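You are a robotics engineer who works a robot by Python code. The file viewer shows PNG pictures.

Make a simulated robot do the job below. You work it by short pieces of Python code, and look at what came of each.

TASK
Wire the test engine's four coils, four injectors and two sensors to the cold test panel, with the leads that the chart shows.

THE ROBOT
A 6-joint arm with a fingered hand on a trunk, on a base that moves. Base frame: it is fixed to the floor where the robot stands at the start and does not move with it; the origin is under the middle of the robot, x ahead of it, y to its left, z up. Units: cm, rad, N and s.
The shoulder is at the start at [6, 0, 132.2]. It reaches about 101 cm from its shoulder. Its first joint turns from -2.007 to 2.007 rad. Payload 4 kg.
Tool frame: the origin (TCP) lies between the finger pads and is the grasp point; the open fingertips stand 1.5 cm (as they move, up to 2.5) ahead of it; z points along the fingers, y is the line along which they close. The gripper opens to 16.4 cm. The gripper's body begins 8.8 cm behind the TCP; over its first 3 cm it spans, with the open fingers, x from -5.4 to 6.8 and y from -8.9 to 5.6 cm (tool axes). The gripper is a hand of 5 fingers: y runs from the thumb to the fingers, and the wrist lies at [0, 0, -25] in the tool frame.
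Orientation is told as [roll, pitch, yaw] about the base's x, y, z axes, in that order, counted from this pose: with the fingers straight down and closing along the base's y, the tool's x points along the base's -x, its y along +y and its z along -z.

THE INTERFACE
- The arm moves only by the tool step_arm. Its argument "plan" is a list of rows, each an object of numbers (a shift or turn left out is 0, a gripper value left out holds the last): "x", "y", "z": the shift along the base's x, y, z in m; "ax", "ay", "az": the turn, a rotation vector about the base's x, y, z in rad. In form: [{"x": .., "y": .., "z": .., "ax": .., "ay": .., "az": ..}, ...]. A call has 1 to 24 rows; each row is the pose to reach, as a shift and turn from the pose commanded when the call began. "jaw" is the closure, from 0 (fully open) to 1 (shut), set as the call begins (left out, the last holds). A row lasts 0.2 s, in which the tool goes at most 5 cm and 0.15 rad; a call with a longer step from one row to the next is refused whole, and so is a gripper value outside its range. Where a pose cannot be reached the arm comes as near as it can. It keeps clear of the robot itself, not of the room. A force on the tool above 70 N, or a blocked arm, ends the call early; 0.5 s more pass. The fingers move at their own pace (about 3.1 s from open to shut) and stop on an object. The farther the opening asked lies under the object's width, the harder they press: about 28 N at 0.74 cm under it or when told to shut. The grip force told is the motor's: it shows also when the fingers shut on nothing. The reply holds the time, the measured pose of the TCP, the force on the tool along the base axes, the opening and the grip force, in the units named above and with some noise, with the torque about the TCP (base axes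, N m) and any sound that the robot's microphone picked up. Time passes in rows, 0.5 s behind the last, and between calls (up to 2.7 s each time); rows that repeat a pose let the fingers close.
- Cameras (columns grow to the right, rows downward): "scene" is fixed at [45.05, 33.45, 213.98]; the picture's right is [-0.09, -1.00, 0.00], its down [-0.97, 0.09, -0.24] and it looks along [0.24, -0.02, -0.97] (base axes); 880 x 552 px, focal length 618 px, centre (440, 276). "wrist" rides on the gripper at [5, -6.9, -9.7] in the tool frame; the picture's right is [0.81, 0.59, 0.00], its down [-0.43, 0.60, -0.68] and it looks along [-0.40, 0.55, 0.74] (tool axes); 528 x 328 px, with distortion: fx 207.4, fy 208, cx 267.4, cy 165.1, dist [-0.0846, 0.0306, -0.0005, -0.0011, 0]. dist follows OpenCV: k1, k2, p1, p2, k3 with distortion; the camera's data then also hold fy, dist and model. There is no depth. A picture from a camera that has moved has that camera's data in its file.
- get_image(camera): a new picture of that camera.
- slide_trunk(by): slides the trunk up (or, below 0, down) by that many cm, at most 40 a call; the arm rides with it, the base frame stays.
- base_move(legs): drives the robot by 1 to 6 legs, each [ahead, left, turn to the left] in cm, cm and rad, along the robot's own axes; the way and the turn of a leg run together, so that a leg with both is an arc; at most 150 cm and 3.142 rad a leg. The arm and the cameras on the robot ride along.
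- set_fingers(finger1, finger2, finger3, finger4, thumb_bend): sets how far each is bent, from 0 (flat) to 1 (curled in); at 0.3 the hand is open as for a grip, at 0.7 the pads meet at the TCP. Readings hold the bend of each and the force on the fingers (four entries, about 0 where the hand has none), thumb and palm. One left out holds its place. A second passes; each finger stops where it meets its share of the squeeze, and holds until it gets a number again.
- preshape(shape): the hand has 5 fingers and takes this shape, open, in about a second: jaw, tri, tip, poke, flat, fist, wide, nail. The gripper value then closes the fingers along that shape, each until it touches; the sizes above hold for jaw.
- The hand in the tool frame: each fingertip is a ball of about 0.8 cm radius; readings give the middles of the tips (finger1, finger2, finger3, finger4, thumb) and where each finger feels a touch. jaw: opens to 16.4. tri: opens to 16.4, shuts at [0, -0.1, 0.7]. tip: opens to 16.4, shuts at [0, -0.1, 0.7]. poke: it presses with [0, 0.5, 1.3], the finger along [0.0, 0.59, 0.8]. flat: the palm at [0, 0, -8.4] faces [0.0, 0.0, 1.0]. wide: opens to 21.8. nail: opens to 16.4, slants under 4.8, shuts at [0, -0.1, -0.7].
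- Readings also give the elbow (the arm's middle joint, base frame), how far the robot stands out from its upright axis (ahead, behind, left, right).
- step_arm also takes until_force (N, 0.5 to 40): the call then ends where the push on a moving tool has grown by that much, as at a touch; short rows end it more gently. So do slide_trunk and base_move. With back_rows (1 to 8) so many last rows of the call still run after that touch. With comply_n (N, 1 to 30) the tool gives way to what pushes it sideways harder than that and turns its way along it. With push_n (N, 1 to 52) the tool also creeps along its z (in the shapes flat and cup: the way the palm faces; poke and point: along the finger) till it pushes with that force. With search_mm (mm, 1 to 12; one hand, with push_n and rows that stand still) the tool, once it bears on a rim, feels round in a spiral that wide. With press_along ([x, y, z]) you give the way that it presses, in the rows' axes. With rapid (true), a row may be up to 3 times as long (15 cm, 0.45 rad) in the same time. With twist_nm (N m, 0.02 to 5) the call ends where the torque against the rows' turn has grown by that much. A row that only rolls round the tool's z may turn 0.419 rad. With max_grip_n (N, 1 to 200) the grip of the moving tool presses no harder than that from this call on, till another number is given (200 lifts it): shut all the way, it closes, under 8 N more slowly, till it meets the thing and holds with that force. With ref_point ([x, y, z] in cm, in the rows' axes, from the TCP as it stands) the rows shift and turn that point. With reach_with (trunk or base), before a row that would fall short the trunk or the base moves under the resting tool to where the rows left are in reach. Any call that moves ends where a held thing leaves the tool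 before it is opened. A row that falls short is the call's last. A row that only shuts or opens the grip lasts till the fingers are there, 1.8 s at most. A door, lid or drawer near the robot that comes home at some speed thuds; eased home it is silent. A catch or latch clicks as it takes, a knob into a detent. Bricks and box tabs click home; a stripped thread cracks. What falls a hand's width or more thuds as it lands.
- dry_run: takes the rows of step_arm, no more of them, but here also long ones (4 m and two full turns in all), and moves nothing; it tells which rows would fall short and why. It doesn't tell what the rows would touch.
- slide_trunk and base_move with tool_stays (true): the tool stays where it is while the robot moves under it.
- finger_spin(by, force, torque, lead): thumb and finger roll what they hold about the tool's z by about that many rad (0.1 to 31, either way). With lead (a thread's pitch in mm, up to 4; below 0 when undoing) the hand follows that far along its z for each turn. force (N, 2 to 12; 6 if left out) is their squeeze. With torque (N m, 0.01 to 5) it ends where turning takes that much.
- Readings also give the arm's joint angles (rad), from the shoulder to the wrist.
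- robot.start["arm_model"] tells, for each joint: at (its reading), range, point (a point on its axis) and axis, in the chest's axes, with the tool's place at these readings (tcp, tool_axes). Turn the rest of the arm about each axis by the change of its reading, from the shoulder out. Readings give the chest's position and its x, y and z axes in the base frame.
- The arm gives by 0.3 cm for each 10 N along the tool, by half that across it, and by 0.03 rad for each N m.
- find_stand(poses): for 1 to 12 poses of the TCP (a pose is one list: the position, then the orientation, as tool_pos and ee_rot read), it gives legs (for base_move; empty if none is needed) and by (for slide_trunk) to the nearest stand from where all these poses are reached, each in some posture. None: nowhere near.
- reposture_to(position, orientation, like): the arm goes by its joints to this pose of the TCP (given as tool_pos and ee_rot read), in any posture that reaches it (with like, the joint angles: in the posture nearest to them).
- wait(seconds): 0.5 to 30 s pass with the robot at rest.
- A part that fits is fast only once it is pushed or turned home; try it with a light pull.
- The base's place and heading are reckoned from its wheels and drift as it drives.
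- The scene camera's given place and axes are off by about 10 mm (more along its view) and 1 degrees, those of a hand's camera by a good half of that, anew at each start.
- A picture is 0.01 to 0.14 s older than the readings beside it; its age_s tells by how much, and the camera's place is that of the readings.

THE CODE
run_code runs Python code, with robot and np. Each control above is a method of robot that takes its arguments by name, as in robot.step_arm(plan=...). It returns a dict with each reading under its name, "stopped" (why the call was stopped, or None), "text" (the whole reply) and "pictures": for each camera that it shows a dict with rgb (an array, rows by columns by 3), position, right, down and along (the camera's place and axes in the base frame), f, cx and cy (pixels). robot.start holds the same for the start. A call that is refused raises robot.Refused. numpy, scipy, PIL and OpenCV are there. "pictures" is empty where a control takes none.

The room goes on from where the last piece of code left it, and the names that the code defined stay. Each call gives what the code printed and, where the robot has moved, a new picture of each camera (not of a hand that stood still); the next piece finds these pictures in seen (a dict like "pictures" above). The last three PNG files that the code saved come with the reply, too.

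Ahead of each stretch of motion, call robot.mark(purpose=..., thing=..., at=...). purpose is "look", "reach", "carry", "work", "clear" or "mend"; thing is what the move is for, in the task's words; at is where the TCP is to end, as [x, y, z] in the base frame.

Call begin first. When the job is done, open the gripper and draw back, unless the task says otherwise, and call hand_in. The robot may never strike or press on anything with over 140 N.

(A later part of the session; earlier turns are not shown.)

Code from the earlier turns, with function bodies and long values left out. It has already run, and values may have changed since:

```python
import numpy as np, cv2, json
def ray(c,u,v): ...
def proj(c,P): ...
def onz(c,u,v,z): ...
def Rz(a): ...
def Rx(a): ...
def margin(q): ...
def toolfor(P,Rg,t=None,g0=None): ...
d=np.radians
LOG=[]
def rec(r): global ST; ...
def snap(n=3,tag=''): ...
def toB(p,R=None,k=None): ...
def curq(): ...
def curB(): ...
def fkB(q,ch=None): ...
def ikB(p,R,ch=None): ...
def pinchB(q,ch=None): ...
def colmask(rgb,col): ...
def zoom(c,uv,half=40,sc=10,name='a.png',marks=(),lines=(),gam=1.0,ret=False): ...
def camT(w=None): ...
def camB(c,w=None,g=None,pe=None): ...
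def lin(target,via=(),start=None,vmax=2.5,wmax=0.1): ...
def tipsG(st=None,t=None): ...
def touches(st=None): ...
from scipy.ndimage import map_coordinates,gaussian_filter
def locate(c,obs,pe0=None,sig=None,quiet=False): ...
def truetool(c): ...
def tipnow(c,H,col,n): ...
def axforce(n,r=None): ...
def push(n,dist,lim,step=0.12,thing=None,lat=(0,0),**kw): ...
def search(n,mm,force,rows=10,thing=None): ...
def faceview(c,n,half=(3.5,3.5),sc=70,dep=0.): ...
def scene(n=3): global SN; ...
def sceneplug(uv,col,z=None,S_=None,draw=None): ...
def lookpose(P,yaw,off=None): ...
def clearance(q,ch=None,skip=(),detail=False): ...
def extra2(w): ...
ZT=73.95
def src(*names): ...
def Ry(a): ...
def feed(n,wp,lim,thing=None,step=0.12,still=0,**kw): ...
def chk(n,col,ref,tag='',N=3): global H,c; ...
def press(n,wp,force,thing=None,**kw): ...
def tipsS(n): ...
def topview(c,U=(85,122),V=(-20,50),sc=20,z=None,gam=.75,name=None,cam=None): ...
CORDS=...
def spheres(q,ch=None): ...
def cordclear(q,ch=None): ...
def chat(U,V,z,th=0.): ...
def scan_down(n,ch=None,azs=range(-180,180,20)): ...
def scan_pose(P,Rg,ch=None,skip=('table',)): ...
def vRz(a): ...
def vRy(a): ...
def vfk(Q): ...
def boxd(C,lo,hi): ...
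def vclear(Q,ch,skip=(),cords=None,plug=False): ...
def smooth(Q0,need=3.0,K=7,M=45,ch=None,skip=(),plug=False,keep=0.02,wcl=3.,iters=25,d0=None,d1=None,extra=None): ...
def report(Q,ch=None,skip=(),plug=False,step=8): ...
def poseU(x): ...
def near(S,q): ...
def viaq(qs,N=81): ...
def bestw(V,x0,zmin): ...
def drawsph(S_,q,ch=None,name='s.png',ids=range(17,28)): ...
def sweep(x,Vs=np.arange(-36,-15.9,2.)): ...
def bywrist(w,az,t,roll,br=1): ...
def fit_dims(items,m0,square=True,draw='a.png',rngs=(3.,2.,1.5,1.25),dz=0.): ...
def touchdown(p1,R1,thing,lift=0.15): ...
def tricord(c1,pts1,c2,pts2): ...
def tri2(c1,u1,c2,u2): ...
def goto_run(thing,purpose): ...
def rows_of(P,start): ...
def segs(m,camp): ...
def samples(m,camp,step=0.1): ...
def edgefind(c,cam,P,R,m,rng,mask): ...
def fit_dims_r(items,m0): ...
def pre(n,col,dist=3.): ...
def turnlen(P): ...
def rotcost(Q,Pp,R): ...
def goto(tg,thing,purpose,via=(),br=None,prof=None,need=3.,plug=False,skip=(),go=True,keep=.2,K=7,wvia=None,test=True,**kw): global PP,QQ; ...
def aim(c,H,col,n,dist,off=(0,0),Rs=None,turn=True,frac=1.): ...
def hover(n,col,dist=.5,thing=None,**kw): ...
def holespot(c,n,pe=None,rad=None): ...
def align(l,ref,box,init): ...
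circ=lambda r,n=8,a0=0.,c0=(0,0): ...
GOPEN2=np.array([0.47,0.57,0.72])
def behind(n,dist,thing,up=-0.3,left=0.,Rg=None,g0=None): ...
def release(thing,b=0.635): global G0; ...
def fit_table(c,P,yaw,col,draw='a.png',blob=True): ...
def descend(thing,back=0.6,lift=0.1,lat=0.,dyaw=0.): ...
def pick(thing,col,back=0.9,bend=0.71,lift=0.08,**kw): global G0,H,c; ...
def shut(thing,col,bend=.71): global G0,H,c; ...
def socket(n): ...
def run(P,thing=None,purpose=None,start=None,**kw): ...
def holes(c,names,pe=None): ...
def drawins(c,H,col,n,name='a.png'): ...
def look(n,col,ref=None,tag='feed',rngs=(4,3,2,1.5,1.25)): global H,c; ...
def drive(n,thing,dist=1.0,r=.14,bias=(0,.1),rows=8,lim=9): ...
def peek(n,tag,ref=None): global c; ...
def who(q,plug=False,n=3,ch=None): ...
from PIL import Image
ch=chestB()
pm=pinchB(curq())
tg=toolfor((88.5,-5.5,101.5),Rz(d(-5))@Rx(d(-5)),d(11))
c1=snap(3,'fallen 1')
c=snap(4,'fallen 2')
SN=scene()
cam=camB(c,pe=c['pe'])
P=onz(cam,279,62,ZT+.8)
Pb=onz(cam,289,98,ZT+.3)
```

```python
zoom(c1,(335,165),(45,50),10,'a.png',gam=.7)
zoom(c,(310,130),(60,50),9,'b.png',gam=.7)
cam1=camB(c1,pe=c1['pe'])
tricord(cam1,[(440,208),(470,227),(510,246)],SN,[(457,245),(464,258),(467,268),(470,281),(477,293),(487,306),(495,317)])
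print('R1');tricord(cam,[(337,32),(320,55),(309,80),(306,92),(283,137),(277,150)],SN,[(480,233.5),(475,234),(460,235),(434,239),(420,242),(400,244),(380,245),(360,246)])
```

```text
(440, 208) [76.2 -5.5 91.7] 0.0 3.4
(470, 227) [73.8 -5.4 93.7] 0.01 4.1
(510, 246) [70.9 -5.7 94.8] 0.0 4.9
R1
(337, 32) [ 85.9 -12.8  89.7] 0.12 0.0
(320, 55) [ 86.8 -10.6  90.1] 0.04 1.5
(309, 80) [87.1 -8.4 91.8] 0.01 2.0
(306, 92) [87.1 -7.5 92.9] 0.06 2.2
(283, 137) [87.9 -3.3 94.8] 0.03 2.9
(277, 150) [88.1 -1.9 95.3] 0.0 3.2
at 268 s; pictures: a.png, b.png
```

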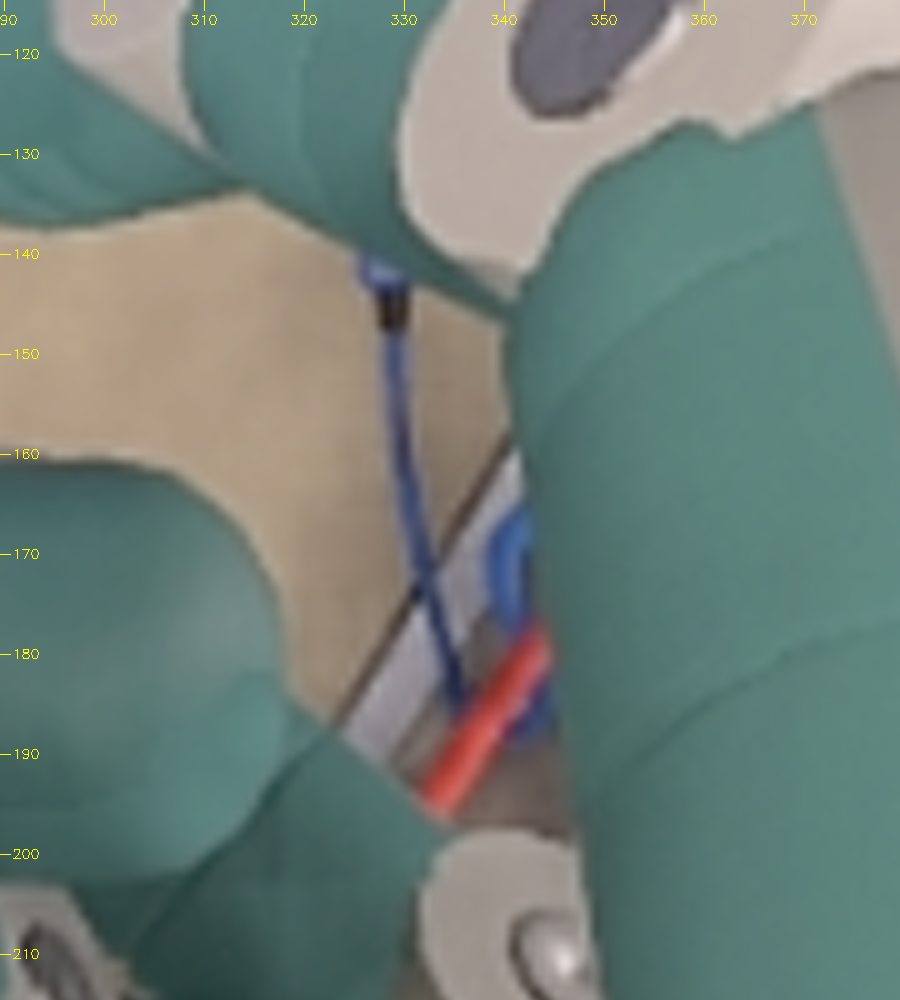

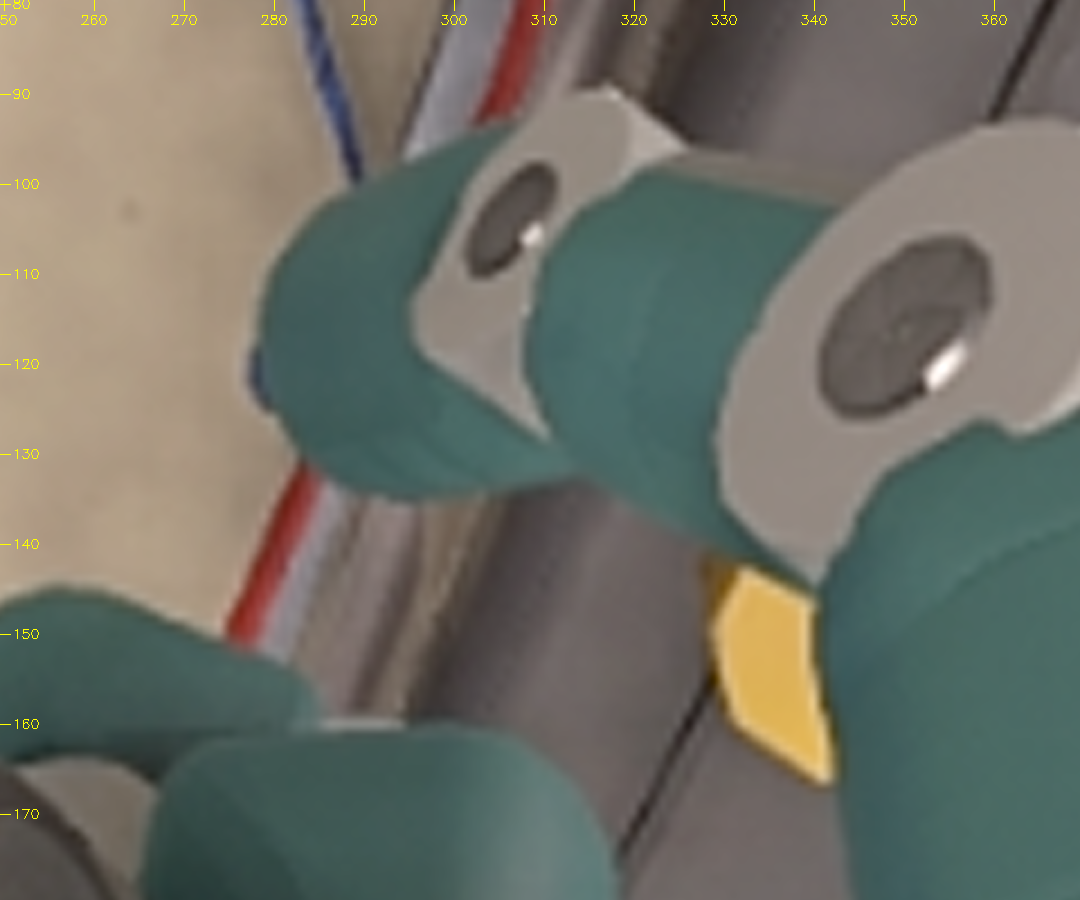

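```python
print([onz(SN,*uv,93.6).round(2) for uv in[(454.5,240),(457,244.5),(461,251),(464.5,258)]])
CORDS['R1']=np.array([[74.2,-7.9,96.5],[74.3,-8,101.5],[76,-10,103],[80,-16,94],[84,-16.2,89],[85.9,-12.8,89.5],[87.1,-8.4,91.8],[87.9,-3.3,94.5],[90.5,11,101],[91.5,15.5,104.3],[93.5,16.5,105]])
G0=np.array(tipsG()[0]);print(G0,tipsG()[1].round(2))
for t,roll,yaw in[(11,-5,-5),(16,-6,-5),(18,-9,-8),(22,-12,-8),(20,-6,-15)]:
    S=ikB(*toolfor((86.3,-6.2,93.0),Rz(d(yaw))@Rx(d(roll)),d(t)),ch);q=near(S,curq())
    p,R,_,_=fkB(q,ch);T=p+np.array(ST['fingertips'])@R.T
    print(t,roll,yaw,q.round(2),round(margin(q),2),who(q,n=4),T[:3].round(1).tolist())
```

```text
[array([86.22, -6.61, 93.6 ]), array([85.12, -6.61, 93.6 ]), array([83.51, -6.68, 93.6 ]), array([81.85, -6.61, 93.6 ])]
[-0.2   1.47  1.11] [[ 0.   -3.4   0.51]
 [ 0.31 -1.1   2.97]
 [-0.    3.4  -0.51]
 [-2.61 -2.33  3.3 ]
 [-4.76  0.82  3.86]]
11 -5 -5 [-0.42  1.14  1.69  2.39 -0.25  1.87] 0.47 [(-0.2, 'R1', 4), (0.1, 'engine', 0), (0.3, 'B4', 4), (0.7, 'oil', 11)] [[86.2, -9.6, 93.8], [87.8, -7.2, 95.6], [86.4, -2.8, 92.2]]
16 -6 -5 [-0.45  1.13  1.74  1.89 -0.25  2.39] 0.61 [(-0.1, 'R1', 4), (0.1, 'engine', 0), (0.3, 'B4', 4), (0.5, 'oil', 11)] [[86.2, -9.5, 93.8], [87.6, -7.1, 95.8], [86.4, -2.9, 92.2]]
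18 -9 -8 [-0.49  1.15  1.72  1.89 -0.33  2.46] 0.54 [(-0.2, 'R1', 4), (0.0, 'engine', 0), (0.3, 'B4', 4), (0.4, 'oil', 11)] [[86.0, -9.5, 94.0], [87.5, -7.0, 95.8], [86.6, -2.9, 92.0]]
22 -12 -8 [-0.53  1.16  1.73  1.73 -0.4   2.64] 0.37 [(-0.1, 'R1', 4), (0.2, 'engine', 0), (0.2, 'oil', 11), (0.3, 'B4', 4)] [[86.0, -9.4, 94.2], [87.3, -6.8, 96.0], [86.6, -3.0, 91.8]]
20 -6 -15 [-0.49  1.14  1.74  1.77 -0.32  2.71] 0.29 [(-0.4, 'engine', 0), (-0.3, 'R1', 4), (0.2, 'oil', 11), (0.3, 'B4', 4)] [[85.6, -9.5, 93.8], [87.2, -7.3, 95.9], [87.0, -2.9, 92.2]]
at 268 s; pictures: none, as the robot has not moved
```

```python
print(ST['bend'],ST['fingertips'],ST['finger forces'],ST['grip_width'])
for l in LOG[-40:]:
    if max(l['st']['finger forces'])<.5: print(l['tag'][:16],l['st']['bend'],l['st']['fingertips'][0],l['st']['fingertips'][2],l['st']['fingertips'][1])
```

```text
[0.62, 0.81, 0.49, 0.91, 1.0] [[2.37, -0.78, 0.7], [-0.51, -0.82, -1.08], [-2.77, 3.72, 1.52], [1.74, 0.18, -3.1], [0.01, 3.15, -4.84]] [0.0, 0.0, 0.0, 0.1, 0.0, 0.1] 5.57
behind IGNC [0.61, 0.82, 0.61, 0.93, 1.0] [2.52, -0.8, 0.74] [-1.53, 2.1, 0.67] [-0.44, -0.82, -1.14]
again [0.66, 0.82, 0.66, 0.92, 1.0] [1.61, -0.44, 0.62] [-0.98, 1.28, 0.61] [-0.44, -0.82, -1.14]
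mouth gap [0.61, 0.81, 0.61, 0.92, 1.0] [2.53, -0.75, 0.66] [-1.53, 2.08, 0.76] [-0.51, -0.84, -1.15]
over Bu [0.61, 0.81, 0.61, 0.92, 1.0] [2.53, -0.75, 0.66] [-1.53, 2.08, 0.76] [-0.51, -0.84, -1.15]
Bu laid [0.61, 0.81, 0.61, 0.92, 1.0] [2.53, -0.79, 0.74] [-1.49, 2.1, 0.75] [-0.51, -0.84, -1.15]
look BA [0.61, 0.81, 0.61, 0.92, 1.0] [2.53, -0.79, 0.74] [-1.49, 2.1, 0.75] [-0.51, -0.84, -1.15]
behind i4 [0.63, 0.81, 0.63, 0.92, 1.0] [2.15, -0.67, 0.79] [-1.22, 1.82, 0.63] [-0.51, -0.84, -1.15]
look BB [0.63, 0.81, 0.63, 0.92, 1.0] [2.12, -0.68, 0.72] [-1.29, 1.76, 0.69] [-0.51, -0.84, -1.15]
refirm [0.73, 0.81, 0.58, 0.92, 1.0] [0.21, -0.02, 0.26] [-1.45, 1.75, 1.52] [-0.54, -0.72, -1.06]
fallen 1 [0.63, 0.81, 0.56, 0.91, 1.0] [2.13, -0.71, 0.62] [-1.51, 2.13, 1.65] [-0.51, -0.82, -1.08]
fallen 2 [0.62, 0.81, 0.49, 0.91, 1.0] [2.37, -0.78, 0.7] [-2.77, 3.72, 1.52] [-0.51, -0.82, -1.08]
at 268 s; pictures: none, as the robot has not moved
```

```python
L_=[l for l in LOG if l['tag'] in('look BB','fallen 1','fallen 2','refirm')]
ims=[zoom(l,(290,215),(80,110),5,None,gam=.6,ret=True,marks=proj(camT(),np.array(l['st']['fingertips']))) for l in [L_[0],L_[-1]]]
Image.fromarray(np.hstack(ims)).save('a.png')
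print(ST['text'])
```

```text
clock: 267.9
tool_pos: [84.01, 28.59, 102.28]
ee_rot: [-0.207, -0.039, 1.249]
wrist_force: [0.2, -0.9, 0.2]
ft_torque: [0.03, -0.01, 0.0]
grip_width: 5.57
grip_force: 0.1
shape: fingers
bend: [0.62, 0.81, 0.49, 0.91, 1.0]
finger forces: [0.0, 0.0, 0.0, 0.1, 0.0, 0.1]
fingertips: [[2.37, -0.78, 0.7], [-0.51, -0.82, -1.08], [-2.77, 3.72, 1.52], [1.74, 0.18, -3.1], [0.01, 3.15, -4.84]]
joint angles: [-0.438, 0.97, 0.0, 1.728, 2.635, -0.365, 1.63]
elbow: [64.76, 13.86, 161.51]
joints allow a turn about the tool's z of: [1.396, -4.538]
trunk travel left (down, up): [-97.9, 1.1]
robot x, y, heading: [38.01, -12.25, 0.4]
stands out: [62.0, 33.3, 31.8, 30.8]
chest position: [38.38, -11.68, 144.94]
chest axes: [[0.9214, 0.3886, -0.0018], [-0.3886, 0.9214, -0.0018], [0.0009, 0.0023, 1.0]]
at 268 s; pictures: a.png
```

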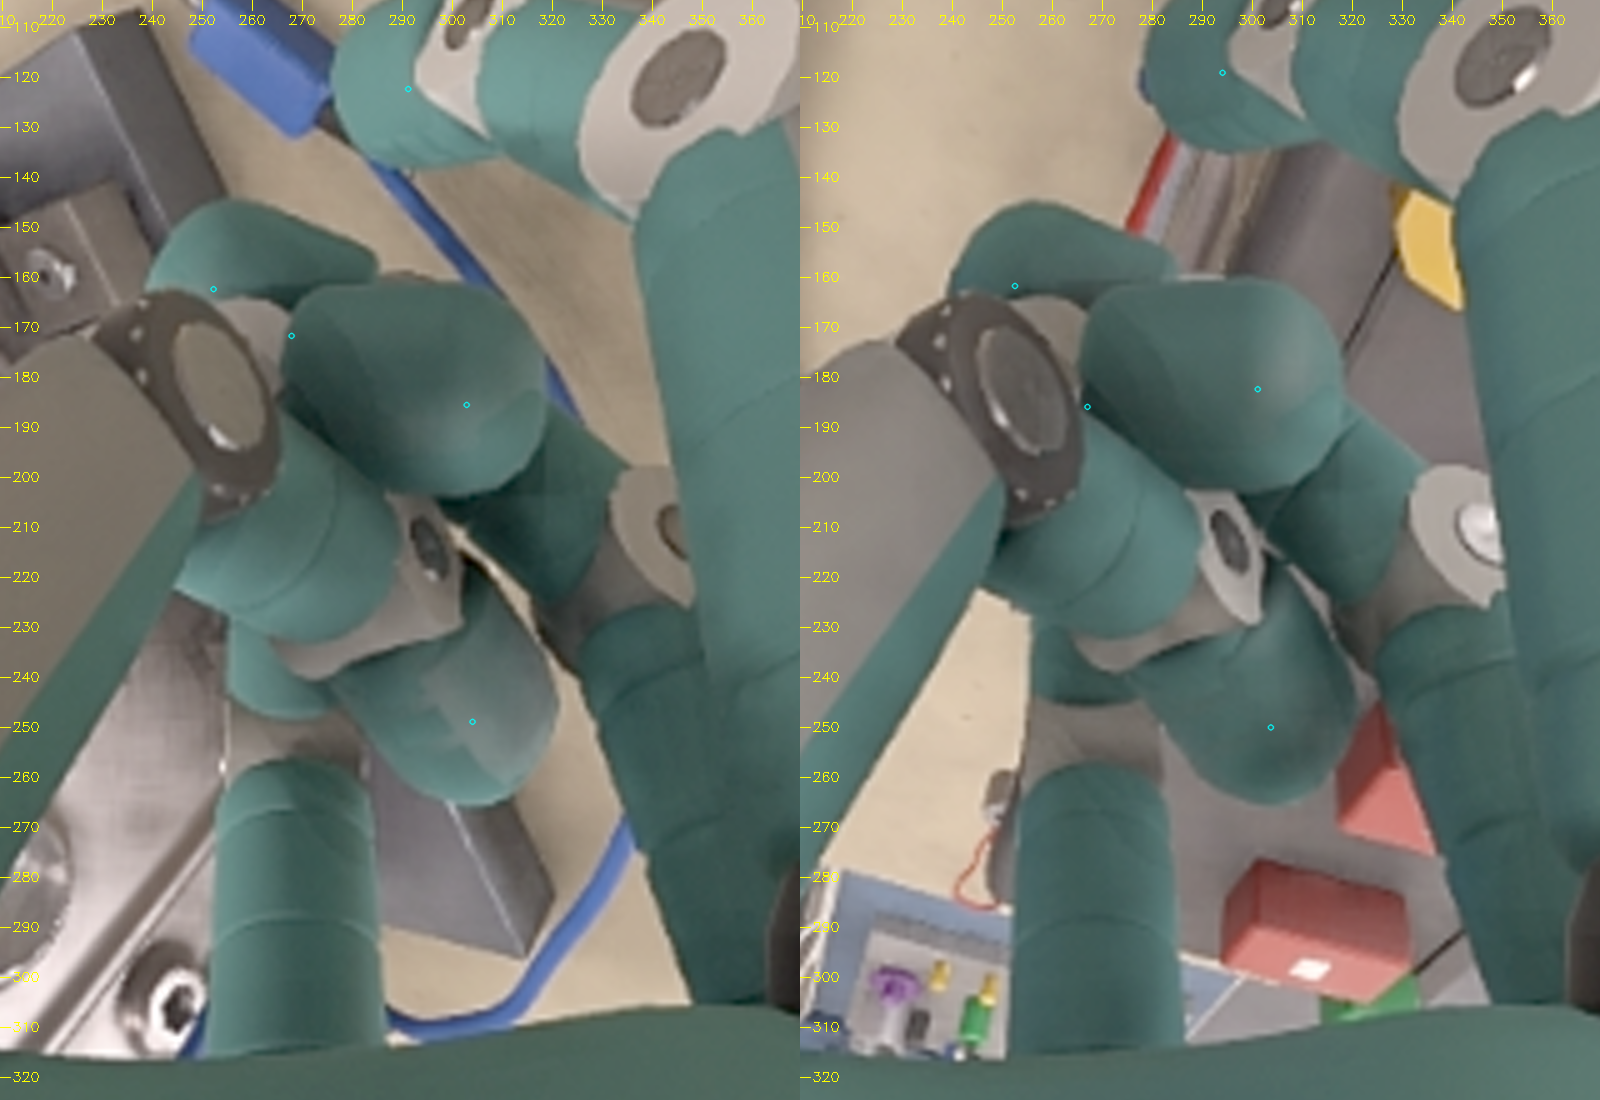

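```python
robot.mark(purpose="mend",thing="blue lead's cord",at=[float(v) for v in ST['tool_pos']])
r=rec(robot.set_fingers(finger1=0.635,finger3=0.635));print(r['bend'],r['fingertips'],r['finger forces'])
r=rec(robot.wait(seconds=.5));print(r['bend'],r['fingertips'],r['finger forces'])
```

```text
[0.63, 0.81, 0.62, 0.92, 1.0] [[2.15, -0.7, 0.67], [-0.51, -0.82, -1.08], [-1.41, 1.95, 0.88], [1.74, 0.18, -3.1], [0.04, 3.17, -4.72]] [0.0, 0.1, 0.0, 0.1, 0.1, 0.1]
[0.63, 0.81, 0.63, 0.91, 1.0] [[2.15, -0.7, 0.67], [-0.51, -0.82, -1.08], [-1.37, 1.8, 0.76], [1.74, 0.18, -3.1], [0.03, 3.04, -4.76]] [0.0, 0.1, 0.1, 0.0, 0.0, 0.1]
at 270 s; pictures: scene, wrist
```

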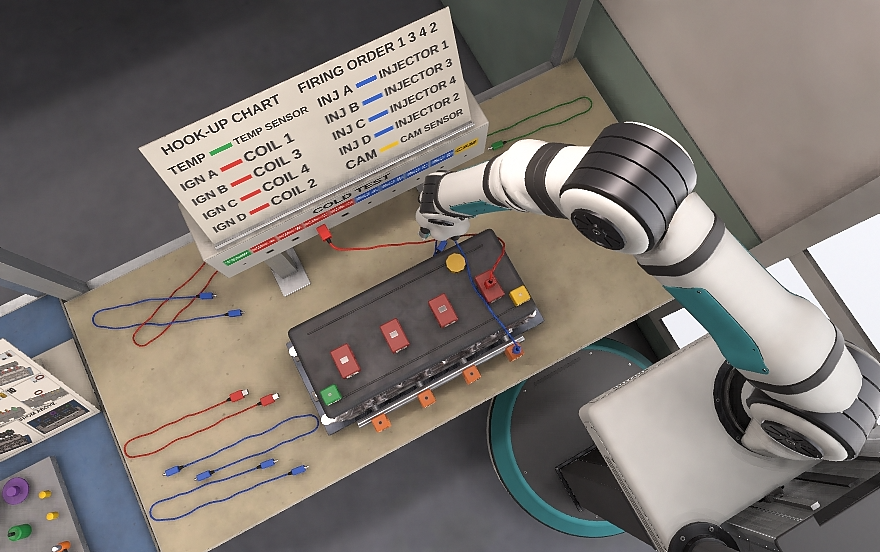

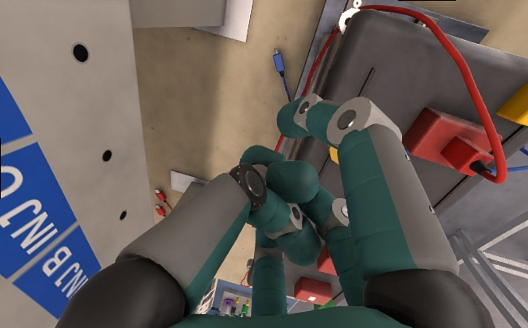

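```python
G0=GOPEN2.copy();pe=c['pe']
RG=Rz(d(-2))@Rx(d(-5));TC=d(18)
tg=toolfor(np.array([86.4,-6.45,95.2])-pe[:3],RG,TC)
q=near(ikB(*tg),curq());print(q.round(2),who(q,n=4))
P=lin(tg,vmax=2.,wmax=.06);print(robot.dry_run(plan=rows_of(P,curB()))['text'][:100])
r=run(P,"blue lead's cord","mend");print(curq().round(2),pinchB(curq()).round(2),r['finger forces'])
c=snap(4,'over cord');c['pe']=pe;SN=scene()
zoom(c,(300,135),(70,55),8,'a.png',gam=.7,marks=proj(camB(c,pe=pe),np.array([[86.2,-6.6,93.6],[87.3,-6.6,93.6],[85,-6.6,93.6]])))
```

```text
[-0.47  1.09  1.79  1.67 -0.23  2.58] [(0.3, 'R1', 4), (1.1, 'engine', 4), (1.1, 'oil', 5), (1.8, 'B4', 0)]
every row is in reach
fingertips at the last pose, as now bent (base frame): [[82.7, 25.1, 95.3], [8
[-0.47  1.09  1.79  1.65 -0.22  2.59] [86.22 -6.24 95.  ] [0.0, 0.1, 0.0, 0.0, 0.0, 0.1]
at 271 s; pictures: scene, wrist, a.png
```

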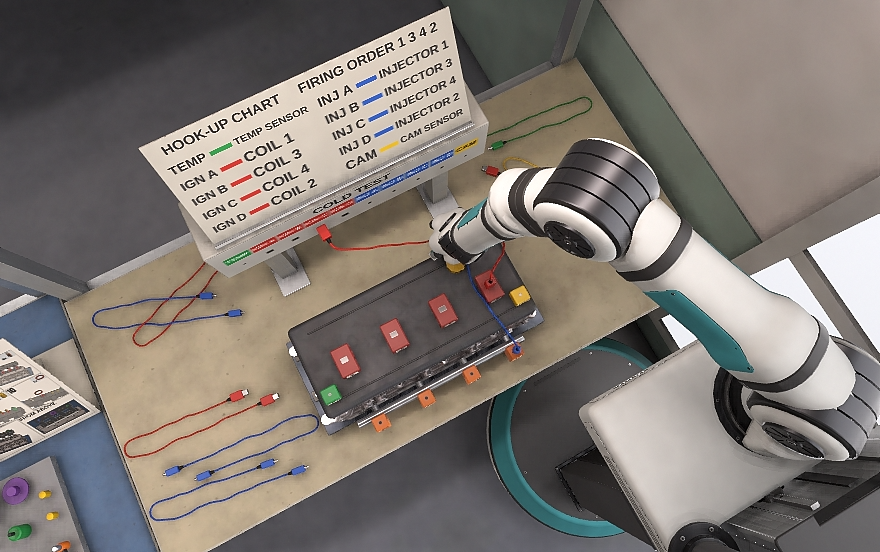

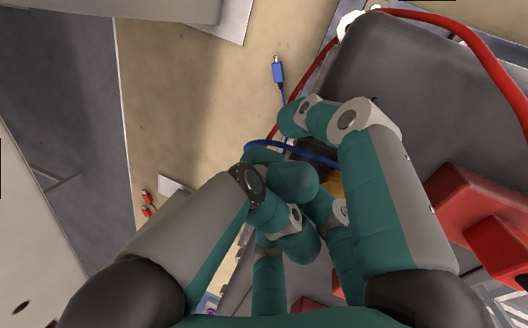

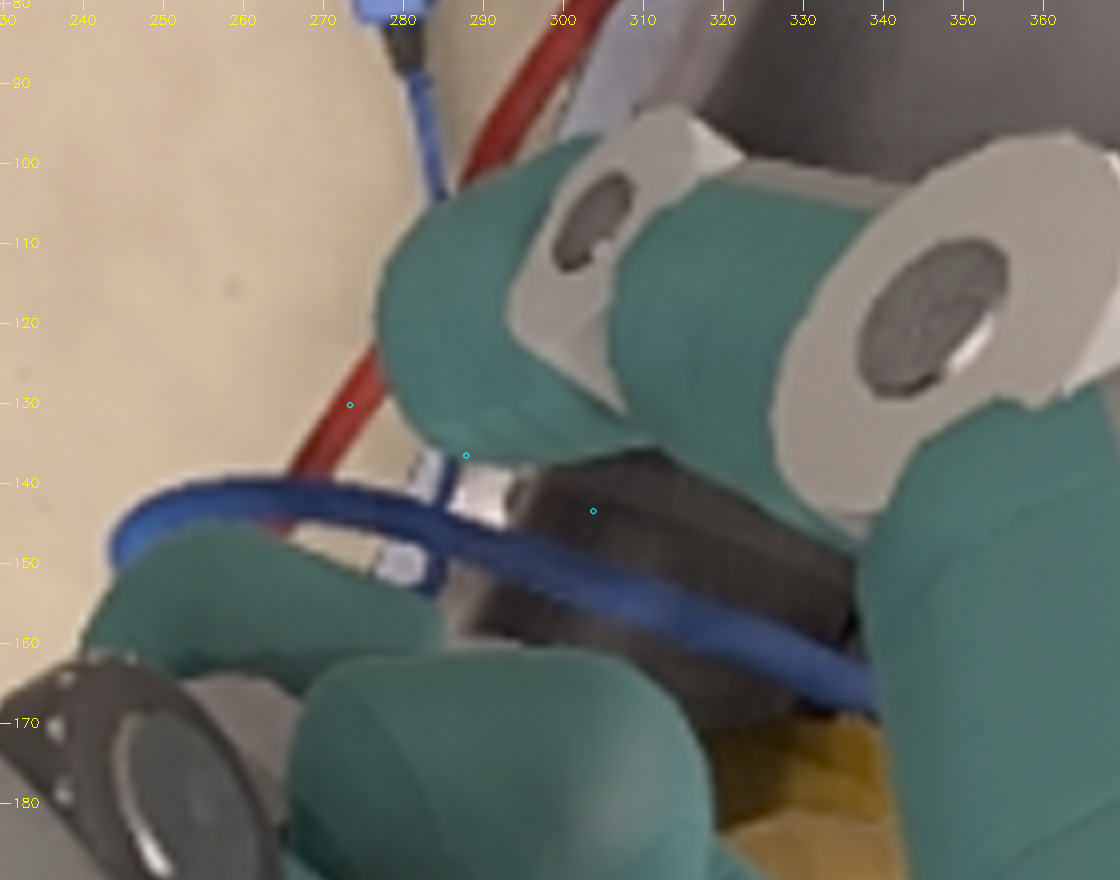

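```python
cam=camB(c,pe=pe)
S0=[l for l in [SN]][0]
for uv in[(250,145),(262,142),(275,143.5),(287,147),(300,151),(315,157),(335,164.5)]:
    o,dv=ray(cam,*uv);print(uv,[(o+dv*(V-o[1])/dv[1]).round(2).tolist() for V in(-6.6,-6.0)])
p,R=truetool(c);print((p+np.array(ST['fingertips'])@R.T).round(2)[:3])
print([onz(SN,*uv,94.6).round(2) for uv in[(454.5,240),(457,244.5),(461,251),(464.5,258)]])
```

```text
(250, 145) [[88.0, -6.6, 96.56], [88.17, -6.0, 95.62]]
(262, 142) [[87.51, -6.6, 95.7], [87.63, -6.0, 94.68]]
(275, 143.5) [[86.76, -6.6, 95.23], [86.81, -6.0, 94.16]]
(287, 147) [[85.98, -6.6, 95.02], [85.96, -6.0, 93.93]]
(300, 151) [[85.1, -6.6, 94.82], [85.0, -6.0, 93.71]]
(315, 157) [[84.06, -6.6, 94.74], [83.86, -6.0, 93.63]]
(335, 164.5) [[82.64, -6.6, 94.58], [82.3, -6.0, 93.45]]
[[86.33 -8.39 95.36]
 [87.44 -6.17 97.36]
 [86.53 -4.09 94.94]]
[array([85.97, -6.44, 94.6 ]), array([84.88, -6.44, 94.6 ]), array([83.27, -6.51, 94.6 ]), array([81.63, -6.45, 94.6 ])]
at 271 s; pictures: none, as the robot has not moved
```

```python
p0,R0=curB()
r=run([(p0+[0,-.05,-.6],R0),(p0+[0,-.1,-1.2],R0),(p0+[0,-.1,-1.4],R0)],"blue lead's cord","mend");print((curB()[0]-p0).round(2),r['finger forces'],r['wrist_force'])
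c=snap(3,'astride cord');c['pe']=pe;a1=zoom(c,(295,145),(60,45),7,None,gam=.7,ret=True)
if max(r['finger forces'])<1.5:
    r=rec(robot.set_fingers(finger1=.70,finger3=.70));print(r['bend'],r['fingertips'][:3],r['finger forces'])
    c=snap(3,'caged cord');c['pe']=pe
Image.fromarray(np.hstack([a1,zoom(c,(295,145),(60,45),7,None,gam=.7,ret=True)])).save('a.png')
```

```text
[ 0.09 -0.07 -1.23] [0.5, 0.0, 2.7, 0.0, 0.1, 0.0] [2.9, 1.2, 2.0]
at 272 s; pictures: scene, wrist, a.png
```

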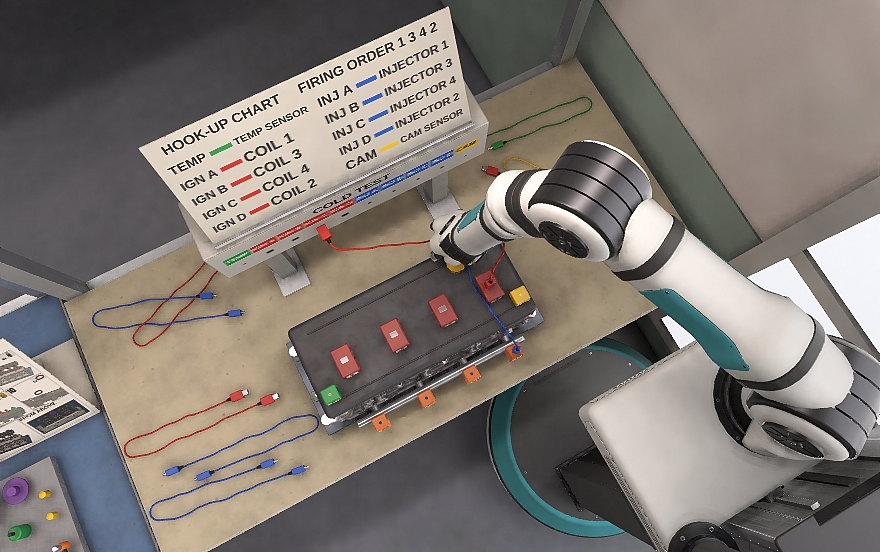

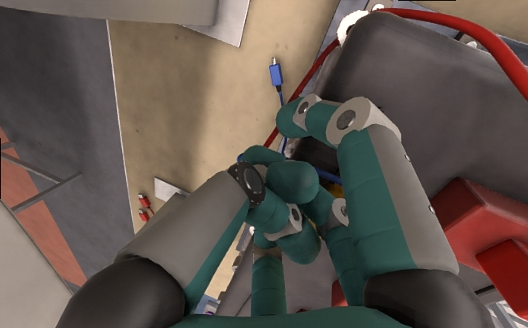

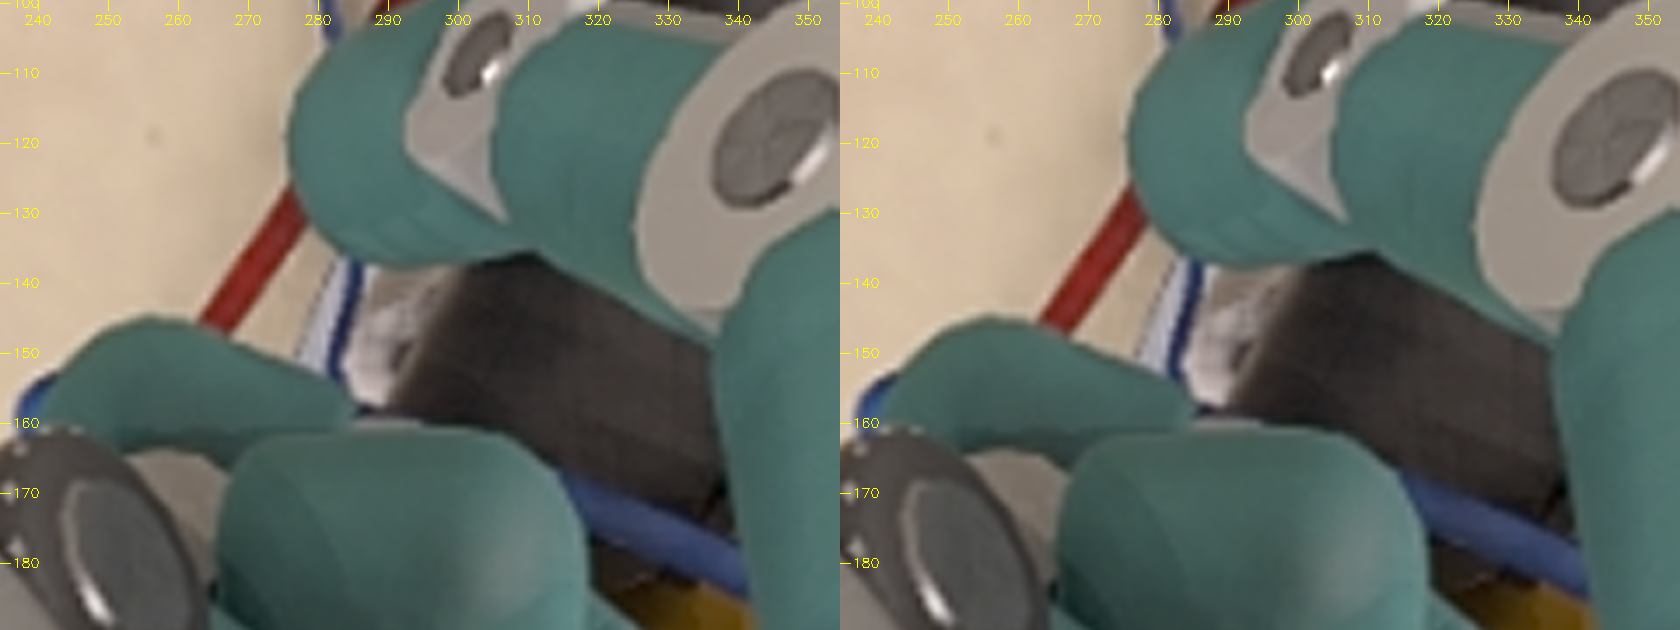

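```python
print(ST['text'].split('touch')[1][:120]);p,R=truetool(c);print([None if t is None else (p+R@np.array(t)).round(2) for t in touches(ST)],(p+np.array(ST['fingertips'])@R.T).round(2)[:3])
cam0=camB(LOG[-2],pe=pe);cam=camB(c,pe=pe)
for uv in[(318,170.5),(330,176),(340,180.5)]:
    o,dv=ray(cam,*uv);print(uv,[(o+dv*(V-o[1])/dv[1]).round(2).tolist() for V in(-6.6,-6.4,-6.0)])
tricord(cam,[(318,170.5),(330,176),(340,180.5)],cam0,[(287,147),(300,151),(315,157),(335,164.5),(345,168.3)]);
```

```text
: [[2.86, -0.23, 0.47], -, [-1.61, 3.15, 0.0], -, -]
joint angles: [-0.464, 1.127, 0.0, 1.768, 1.593, -0.22, 2.649]
elbo
[array([85.57, -8.77, 94.  ]), None, array([85.5 , -3.15, 93.96]), None, None] [[86.4  -8.49 94.04]
 [87.5  -6.28 96.04]
 [86.78 -4.2  93.82]]
(318, 170.5) [[83.78, -6.6, 94.62], [83.71, -6.4, 94.3], [83.56, -6.0, 93.64]]
(330, 176) [[82.99, -6.6, 94.65], [82.89, -6.4, 94.32], [82.69, -6.0, 93.66]]
(340, 180.5) [[82.33, -6.6, 94.65], [82.21, -6.4, 94.33], [81.97, -6.0, 93.67]]
(318, 170.5) [83.6 -6.2 93.9] 0.01 2.2
(330, 176) [83.  -6.7 94.8] 0.0 2.7
(340, 180.5) [82.6 -7.1 95.4] 0.0 3.3
at 272 s; pictures: none, as the robot has not moved
```

```python
p0,R0=curB()
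r=run([(p0+[.2,0,0],R0),(p0+[.33,0,-.08],R0)],"blue lead's cord","mend");print((curB()[0]-p0).round(2),r['finger forces'],r['wrist_force'])
if max(r['finger forces'])<1.6:
    r=rec(robot.set_fingers(finger1=.70,finger3=.70));print(r['bend'],r['fingertips'][:3],r['finger forces'])
c=snap(3,'caged cord');c['pe']=pe
zoom(c,(295,145),(70,50),8,'a.png',gam=.7)
```

```text
!! stopped stopped in row 2: the held thing left the tool; the commanded pose is now the measured one err 0.19
[ 0.32 -0.13  0.06] [0.0, 0.0, 5.2, 0.0, 0.1, 0.0] [4.9, 1.1, 3.0]
at 273 s; pictures: scene, wrist, a.png
```

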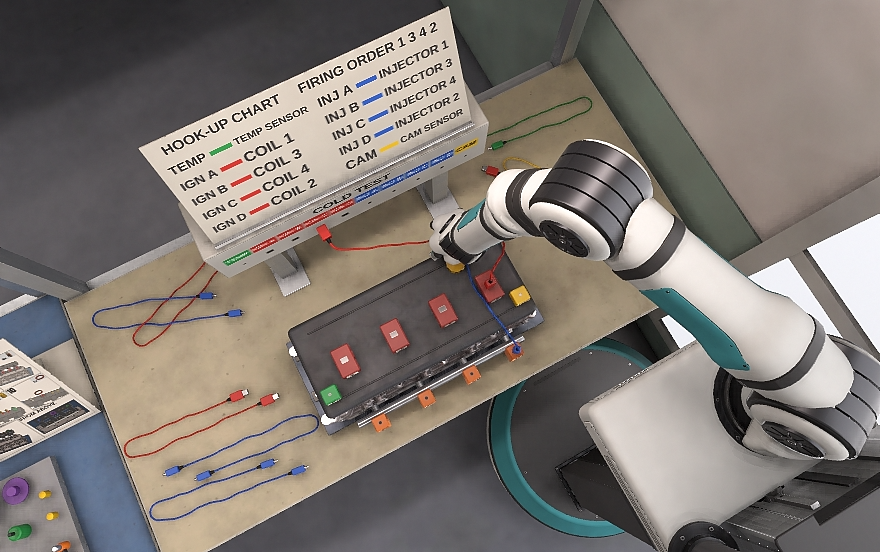

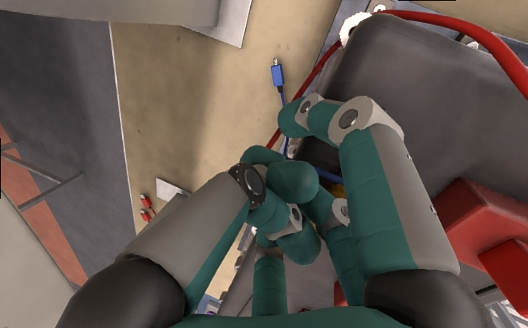

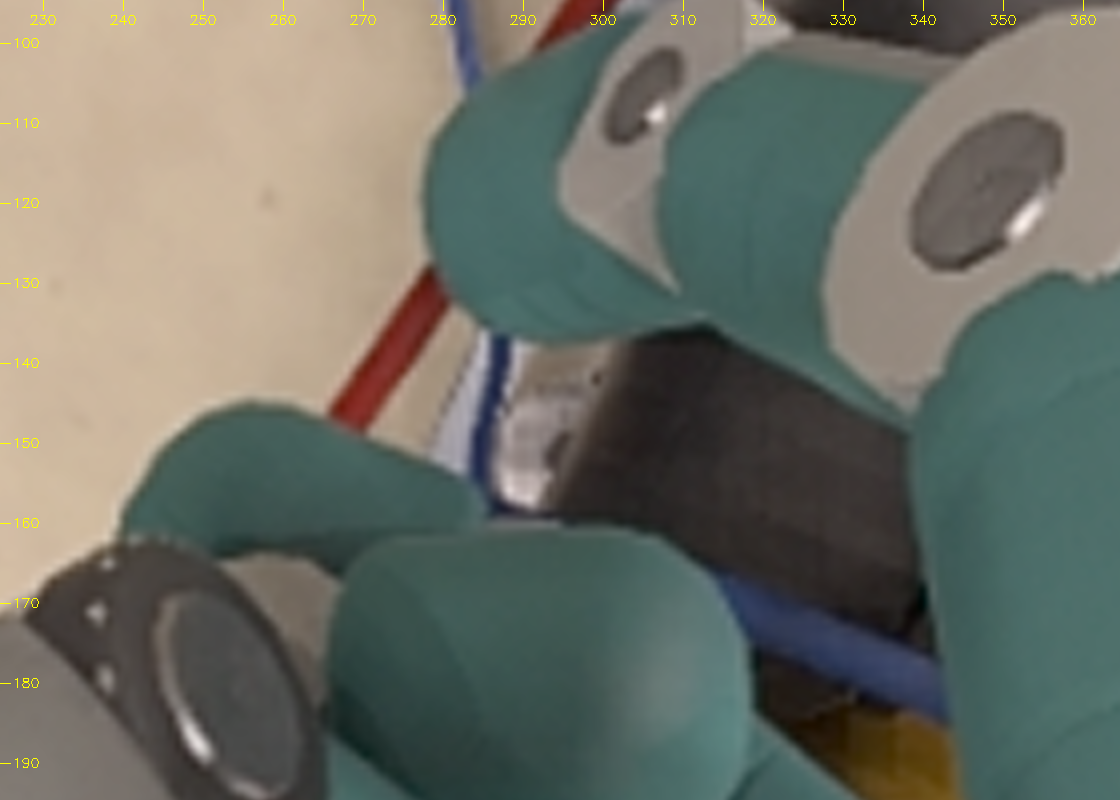

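```python
p,R=truetool(c);print(ST['bend'],ST['fingertips'],[None if t is None else (p+R@np.array(t)).round(2) for t in touches(ST)],(p+np.array(ST['fingertips'])@R.T).round(2)[:3]);print(touches(ST),toB(np.array(ST['wrist_force']),np.eye(3))[0]-toB(np.zeros(3),np.eye(3))[0])
print(LOG[-2]['st']['bend'],LOG[-2]['st']['fingertips'])
```

```text
[0.63, 0.81, 0.62, 0.92, 1.0] [[2.19, -0.71, 0.7], [-0.51, -0.82, -1.08], [-1.22, 1.86, 0.73], [1.66, 0.18, -3.1], [0.0, 3.04, -4.71]] [None, None, array([85.71, -3.39, 93.82]), None, None] [[86.65 -8.61 94.06]
 [87.78 -6.36 96.09]
 [86.75 -4.36 93.66]]
[None, None, [-1.4, 3.17, 0.18], None, None] [ 4.96 -0.81  3.  ]
[0.63, 0.81, 0.64, 0.92, 1.0] [[2.15, -0.7, 0.67], [-0.51, -0.82, -1.08], [-1.5, 1.61, 0.62], [1.79, 0.23, -3.15], [0.0, 3.04, -4.71]]
at 273 s; pictures: none, as the robot has not moved
```

```python
cf=[l for l in LOG if l['tag']=='fallen 2'][-1]
def ridge(c_,x0,y0,x1,y1,col,n=8,w=8):
    m=colmask(c_['rgb'],col);out=[];dv=np.array([x1-x0,y1-y0],float);nv=np.array([-dv[1],dv[0]])/np.linalg.norm(dv)
    for u in np.linspace(0,1,n):
        p_=np.array([x0,y0])+u*dv;s=np.linspace(-w,w,65);v=map_coordinates(m,[p_[1]+s*nv[1],p_[0]+s*nv[0]],order=1);v=np.maximum(v-.5*v.max(),0)
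        out.append(tuple((p_+nv*(v@s)/max(v.sum(),1e-6)).round(1)))
    return out
A=ridge(c,267,146,279,129,'r',3)+ridge(c,295,98,330,45,'r',3)
B=ridge(c1,332,194,344,179,'r',2);print(A,B)
Bf=ridge(cf,277,149,284,133,'r',2)+ridge(cf,306,91,309,79,'r',2)+ridge(cf,320,55,337,32,'r',2)
tricord(camB(c,pe=pe),A,camB(cf,pe=cf['pe']),Bf);print();tricord(camB(c1,pe=c1['pe']),B,camB(cf,pe=cf['pe']),Bf);print()
tricord(camB(c1,pe=c1['pe']),B,SN,[(480,233.5),(475,234),(460,235),(434,239),(420,242),(400,244),(380,245),(360,246)]);
```

```text
[(np.float64(267.8), np.float64(146.6)), (np.float64(274.1), np.float64(138.2)), (np.float64(278.3), np.float64(128.5)), (np.float64(294.6), np.float64(97.7)), (np.float64(313.8), np.float64(72.3)), (np.float64(333.7), np.float64(47.4))] [(np.float64(332.6), np.float64(194.5)), (np.float64(343.3), np.float64(178.4))]
(np.float64(267.8), np.float64(146.6)) [87.5 -6.1 93.4] 0.02 1.6
(np.float64(274.1), np.float64(138.2)) [87.4 -6.3 92.5] 0.02 1.7
(np.float64(278.3), np.float64(128.5)) [87.3 -7.6 93.4] 0.01 1.9
(np.float64(294.6), np.float64(97.7)) [87.1 -9.4 92.2] 0.0 3.4
(np.float64(313.8), np.float64(72.3)) [ 86.6 -11.   90.6] 0.01 4.1
(np.float64(333.7), np.float64(47.4)) [ 86.1 -12.7  89.8] 0.01 4.9

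(np.float64(332.6), np.float64(194.5)) [88.  -1.  93.5] 0.14 0.0
(np.float64(343.3), np.float64(178.4)) [88.  -3.4 94.1] 0.01 1.0

(np.float64(332.6), np.float64(194.5)) [88.3 -1.4 95.2] 0.0 3.4
(np.float64(343.3), np.float64(178.4)) [88.1 -3.4 94.2] 0.06 2.9
at 273 s; pictures: none, as the robot has not moved
```

```python
p0,R0=curB()
r=run([(p0+[.3,0,.15],R0),(p0+[.45,0,.25],R0)],"blue lead's cord","mend");print((curB()[0]-p0).round(2),r['finger forces'],r['bend'],r['fingertips'][2])
if max(r['finger forces'])<1.6:
    r=rec(robot.set_fingers(finger1=.70,finger3=.70));print(r['bend'],r['fingertips'][:3],r['finger forces'])
c=snap(3,'caged cord');c['pe']=pe
zoom(c,(295,145),(70,50),8,'a.png',gam=.7)
```

```text
[ 0.08 -0.03 -0.1 ] [0.0, 0.1, 0.0, 0.1, 0.0, 0.0] [0.63, 0.81, 0.62, 0.92, 1.0] [-1.4, 1.99, 0.72]
[0.7, 0.81, 0.69, 0.92, 1.0] [[0.83, -0.3, 0.57], [-0.51, -0.82, -1.08], [-0.6, 0.79, 0.7]] [0.0, 0.0, 0.0, 0.0, 0.0, 0.0]
at 275 s; pictures: scene, wrist, a.png
```

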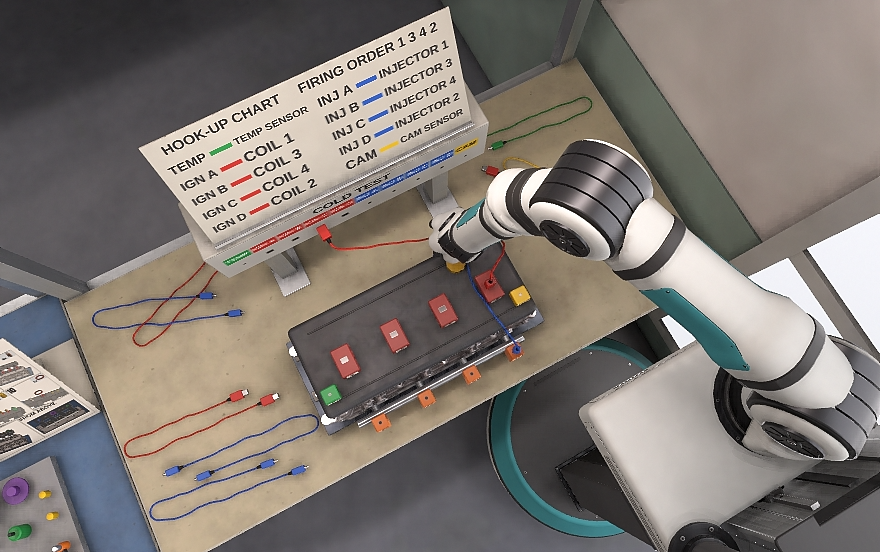

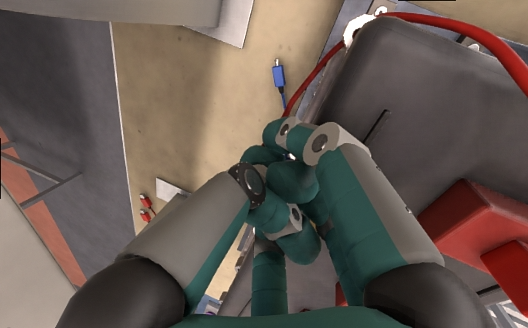

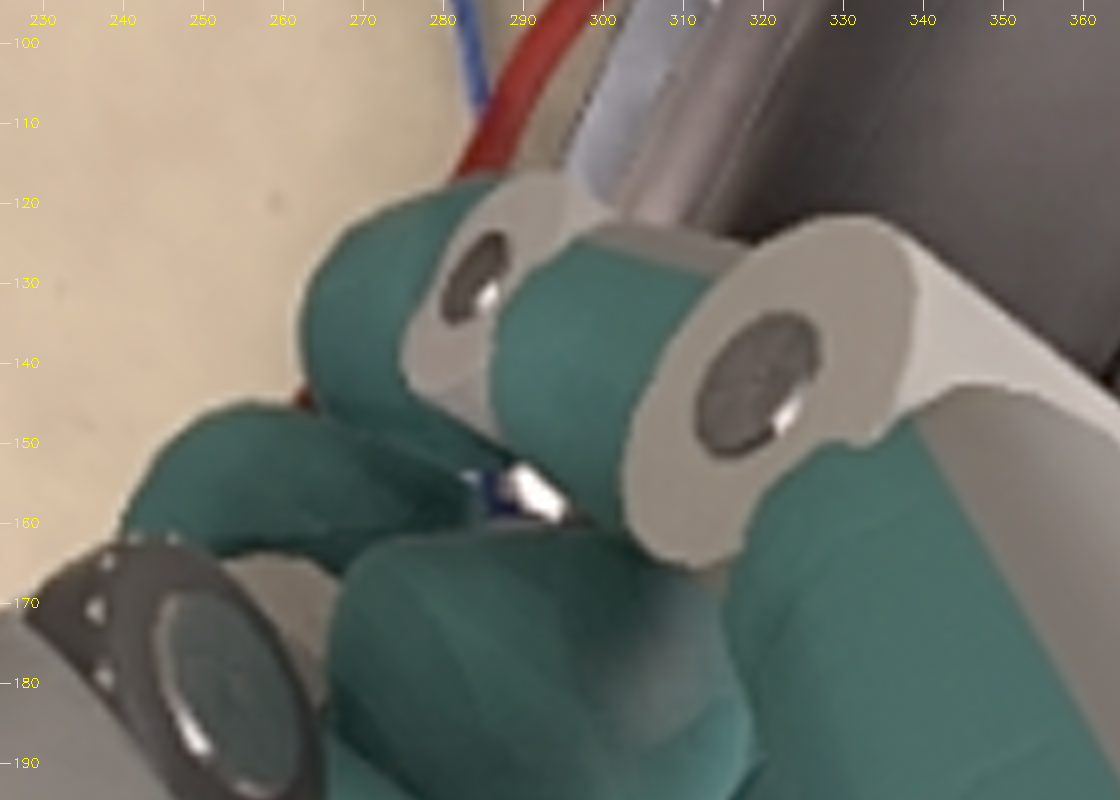

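```python
r=rec(robot.set_fingers(finger1=.72,finger3=.72));print(r['bend'],r['fingertips'][:3],r['finger forces'])
G0=np.array(tipsG()[0]);pm=pinchB(curq());print(pm)
tg=toolfor((89.3,-5.5,103),Rz(d(0))@Rx(d(-7)),d(20))
P=lin(tg,via=[curB()[0]+[0.1,0,2.5]],vmax=2.,wmax=.06)
r=run(P,"blue lead's cord","mend");print(curq().round(2),pinchB(curq()).round(2),r['finger forces'],r['wrist_force'])
c=snap(3,'lift cord');c['pe']=pe;SN=scene()
zoom(c,(285,120),(100,90),5,'a.png',gam=.7)
```

```text
[0.71, 0.81, 0.71, 0.92, 1.0] [[0.59, -0.33, 0.61], [-0.51, -0.82, -1.08], [-0.4, 0.47, 0.54]] [0.1, 0.0, 0.1, 0.0, 0.1, 0.0]
[87.39 -6.39 94.17]
[-0.48  0.92  1.84  2.   -0.29  2.2 ] [ 89.12  -5.39 103.1 ] [0.0, 0.1, 0.1, 0.0, 0.1, 0.0] [-3.7, -1.4, -2.0]
at 279 s; pictures: scene, wrist, a.png
```

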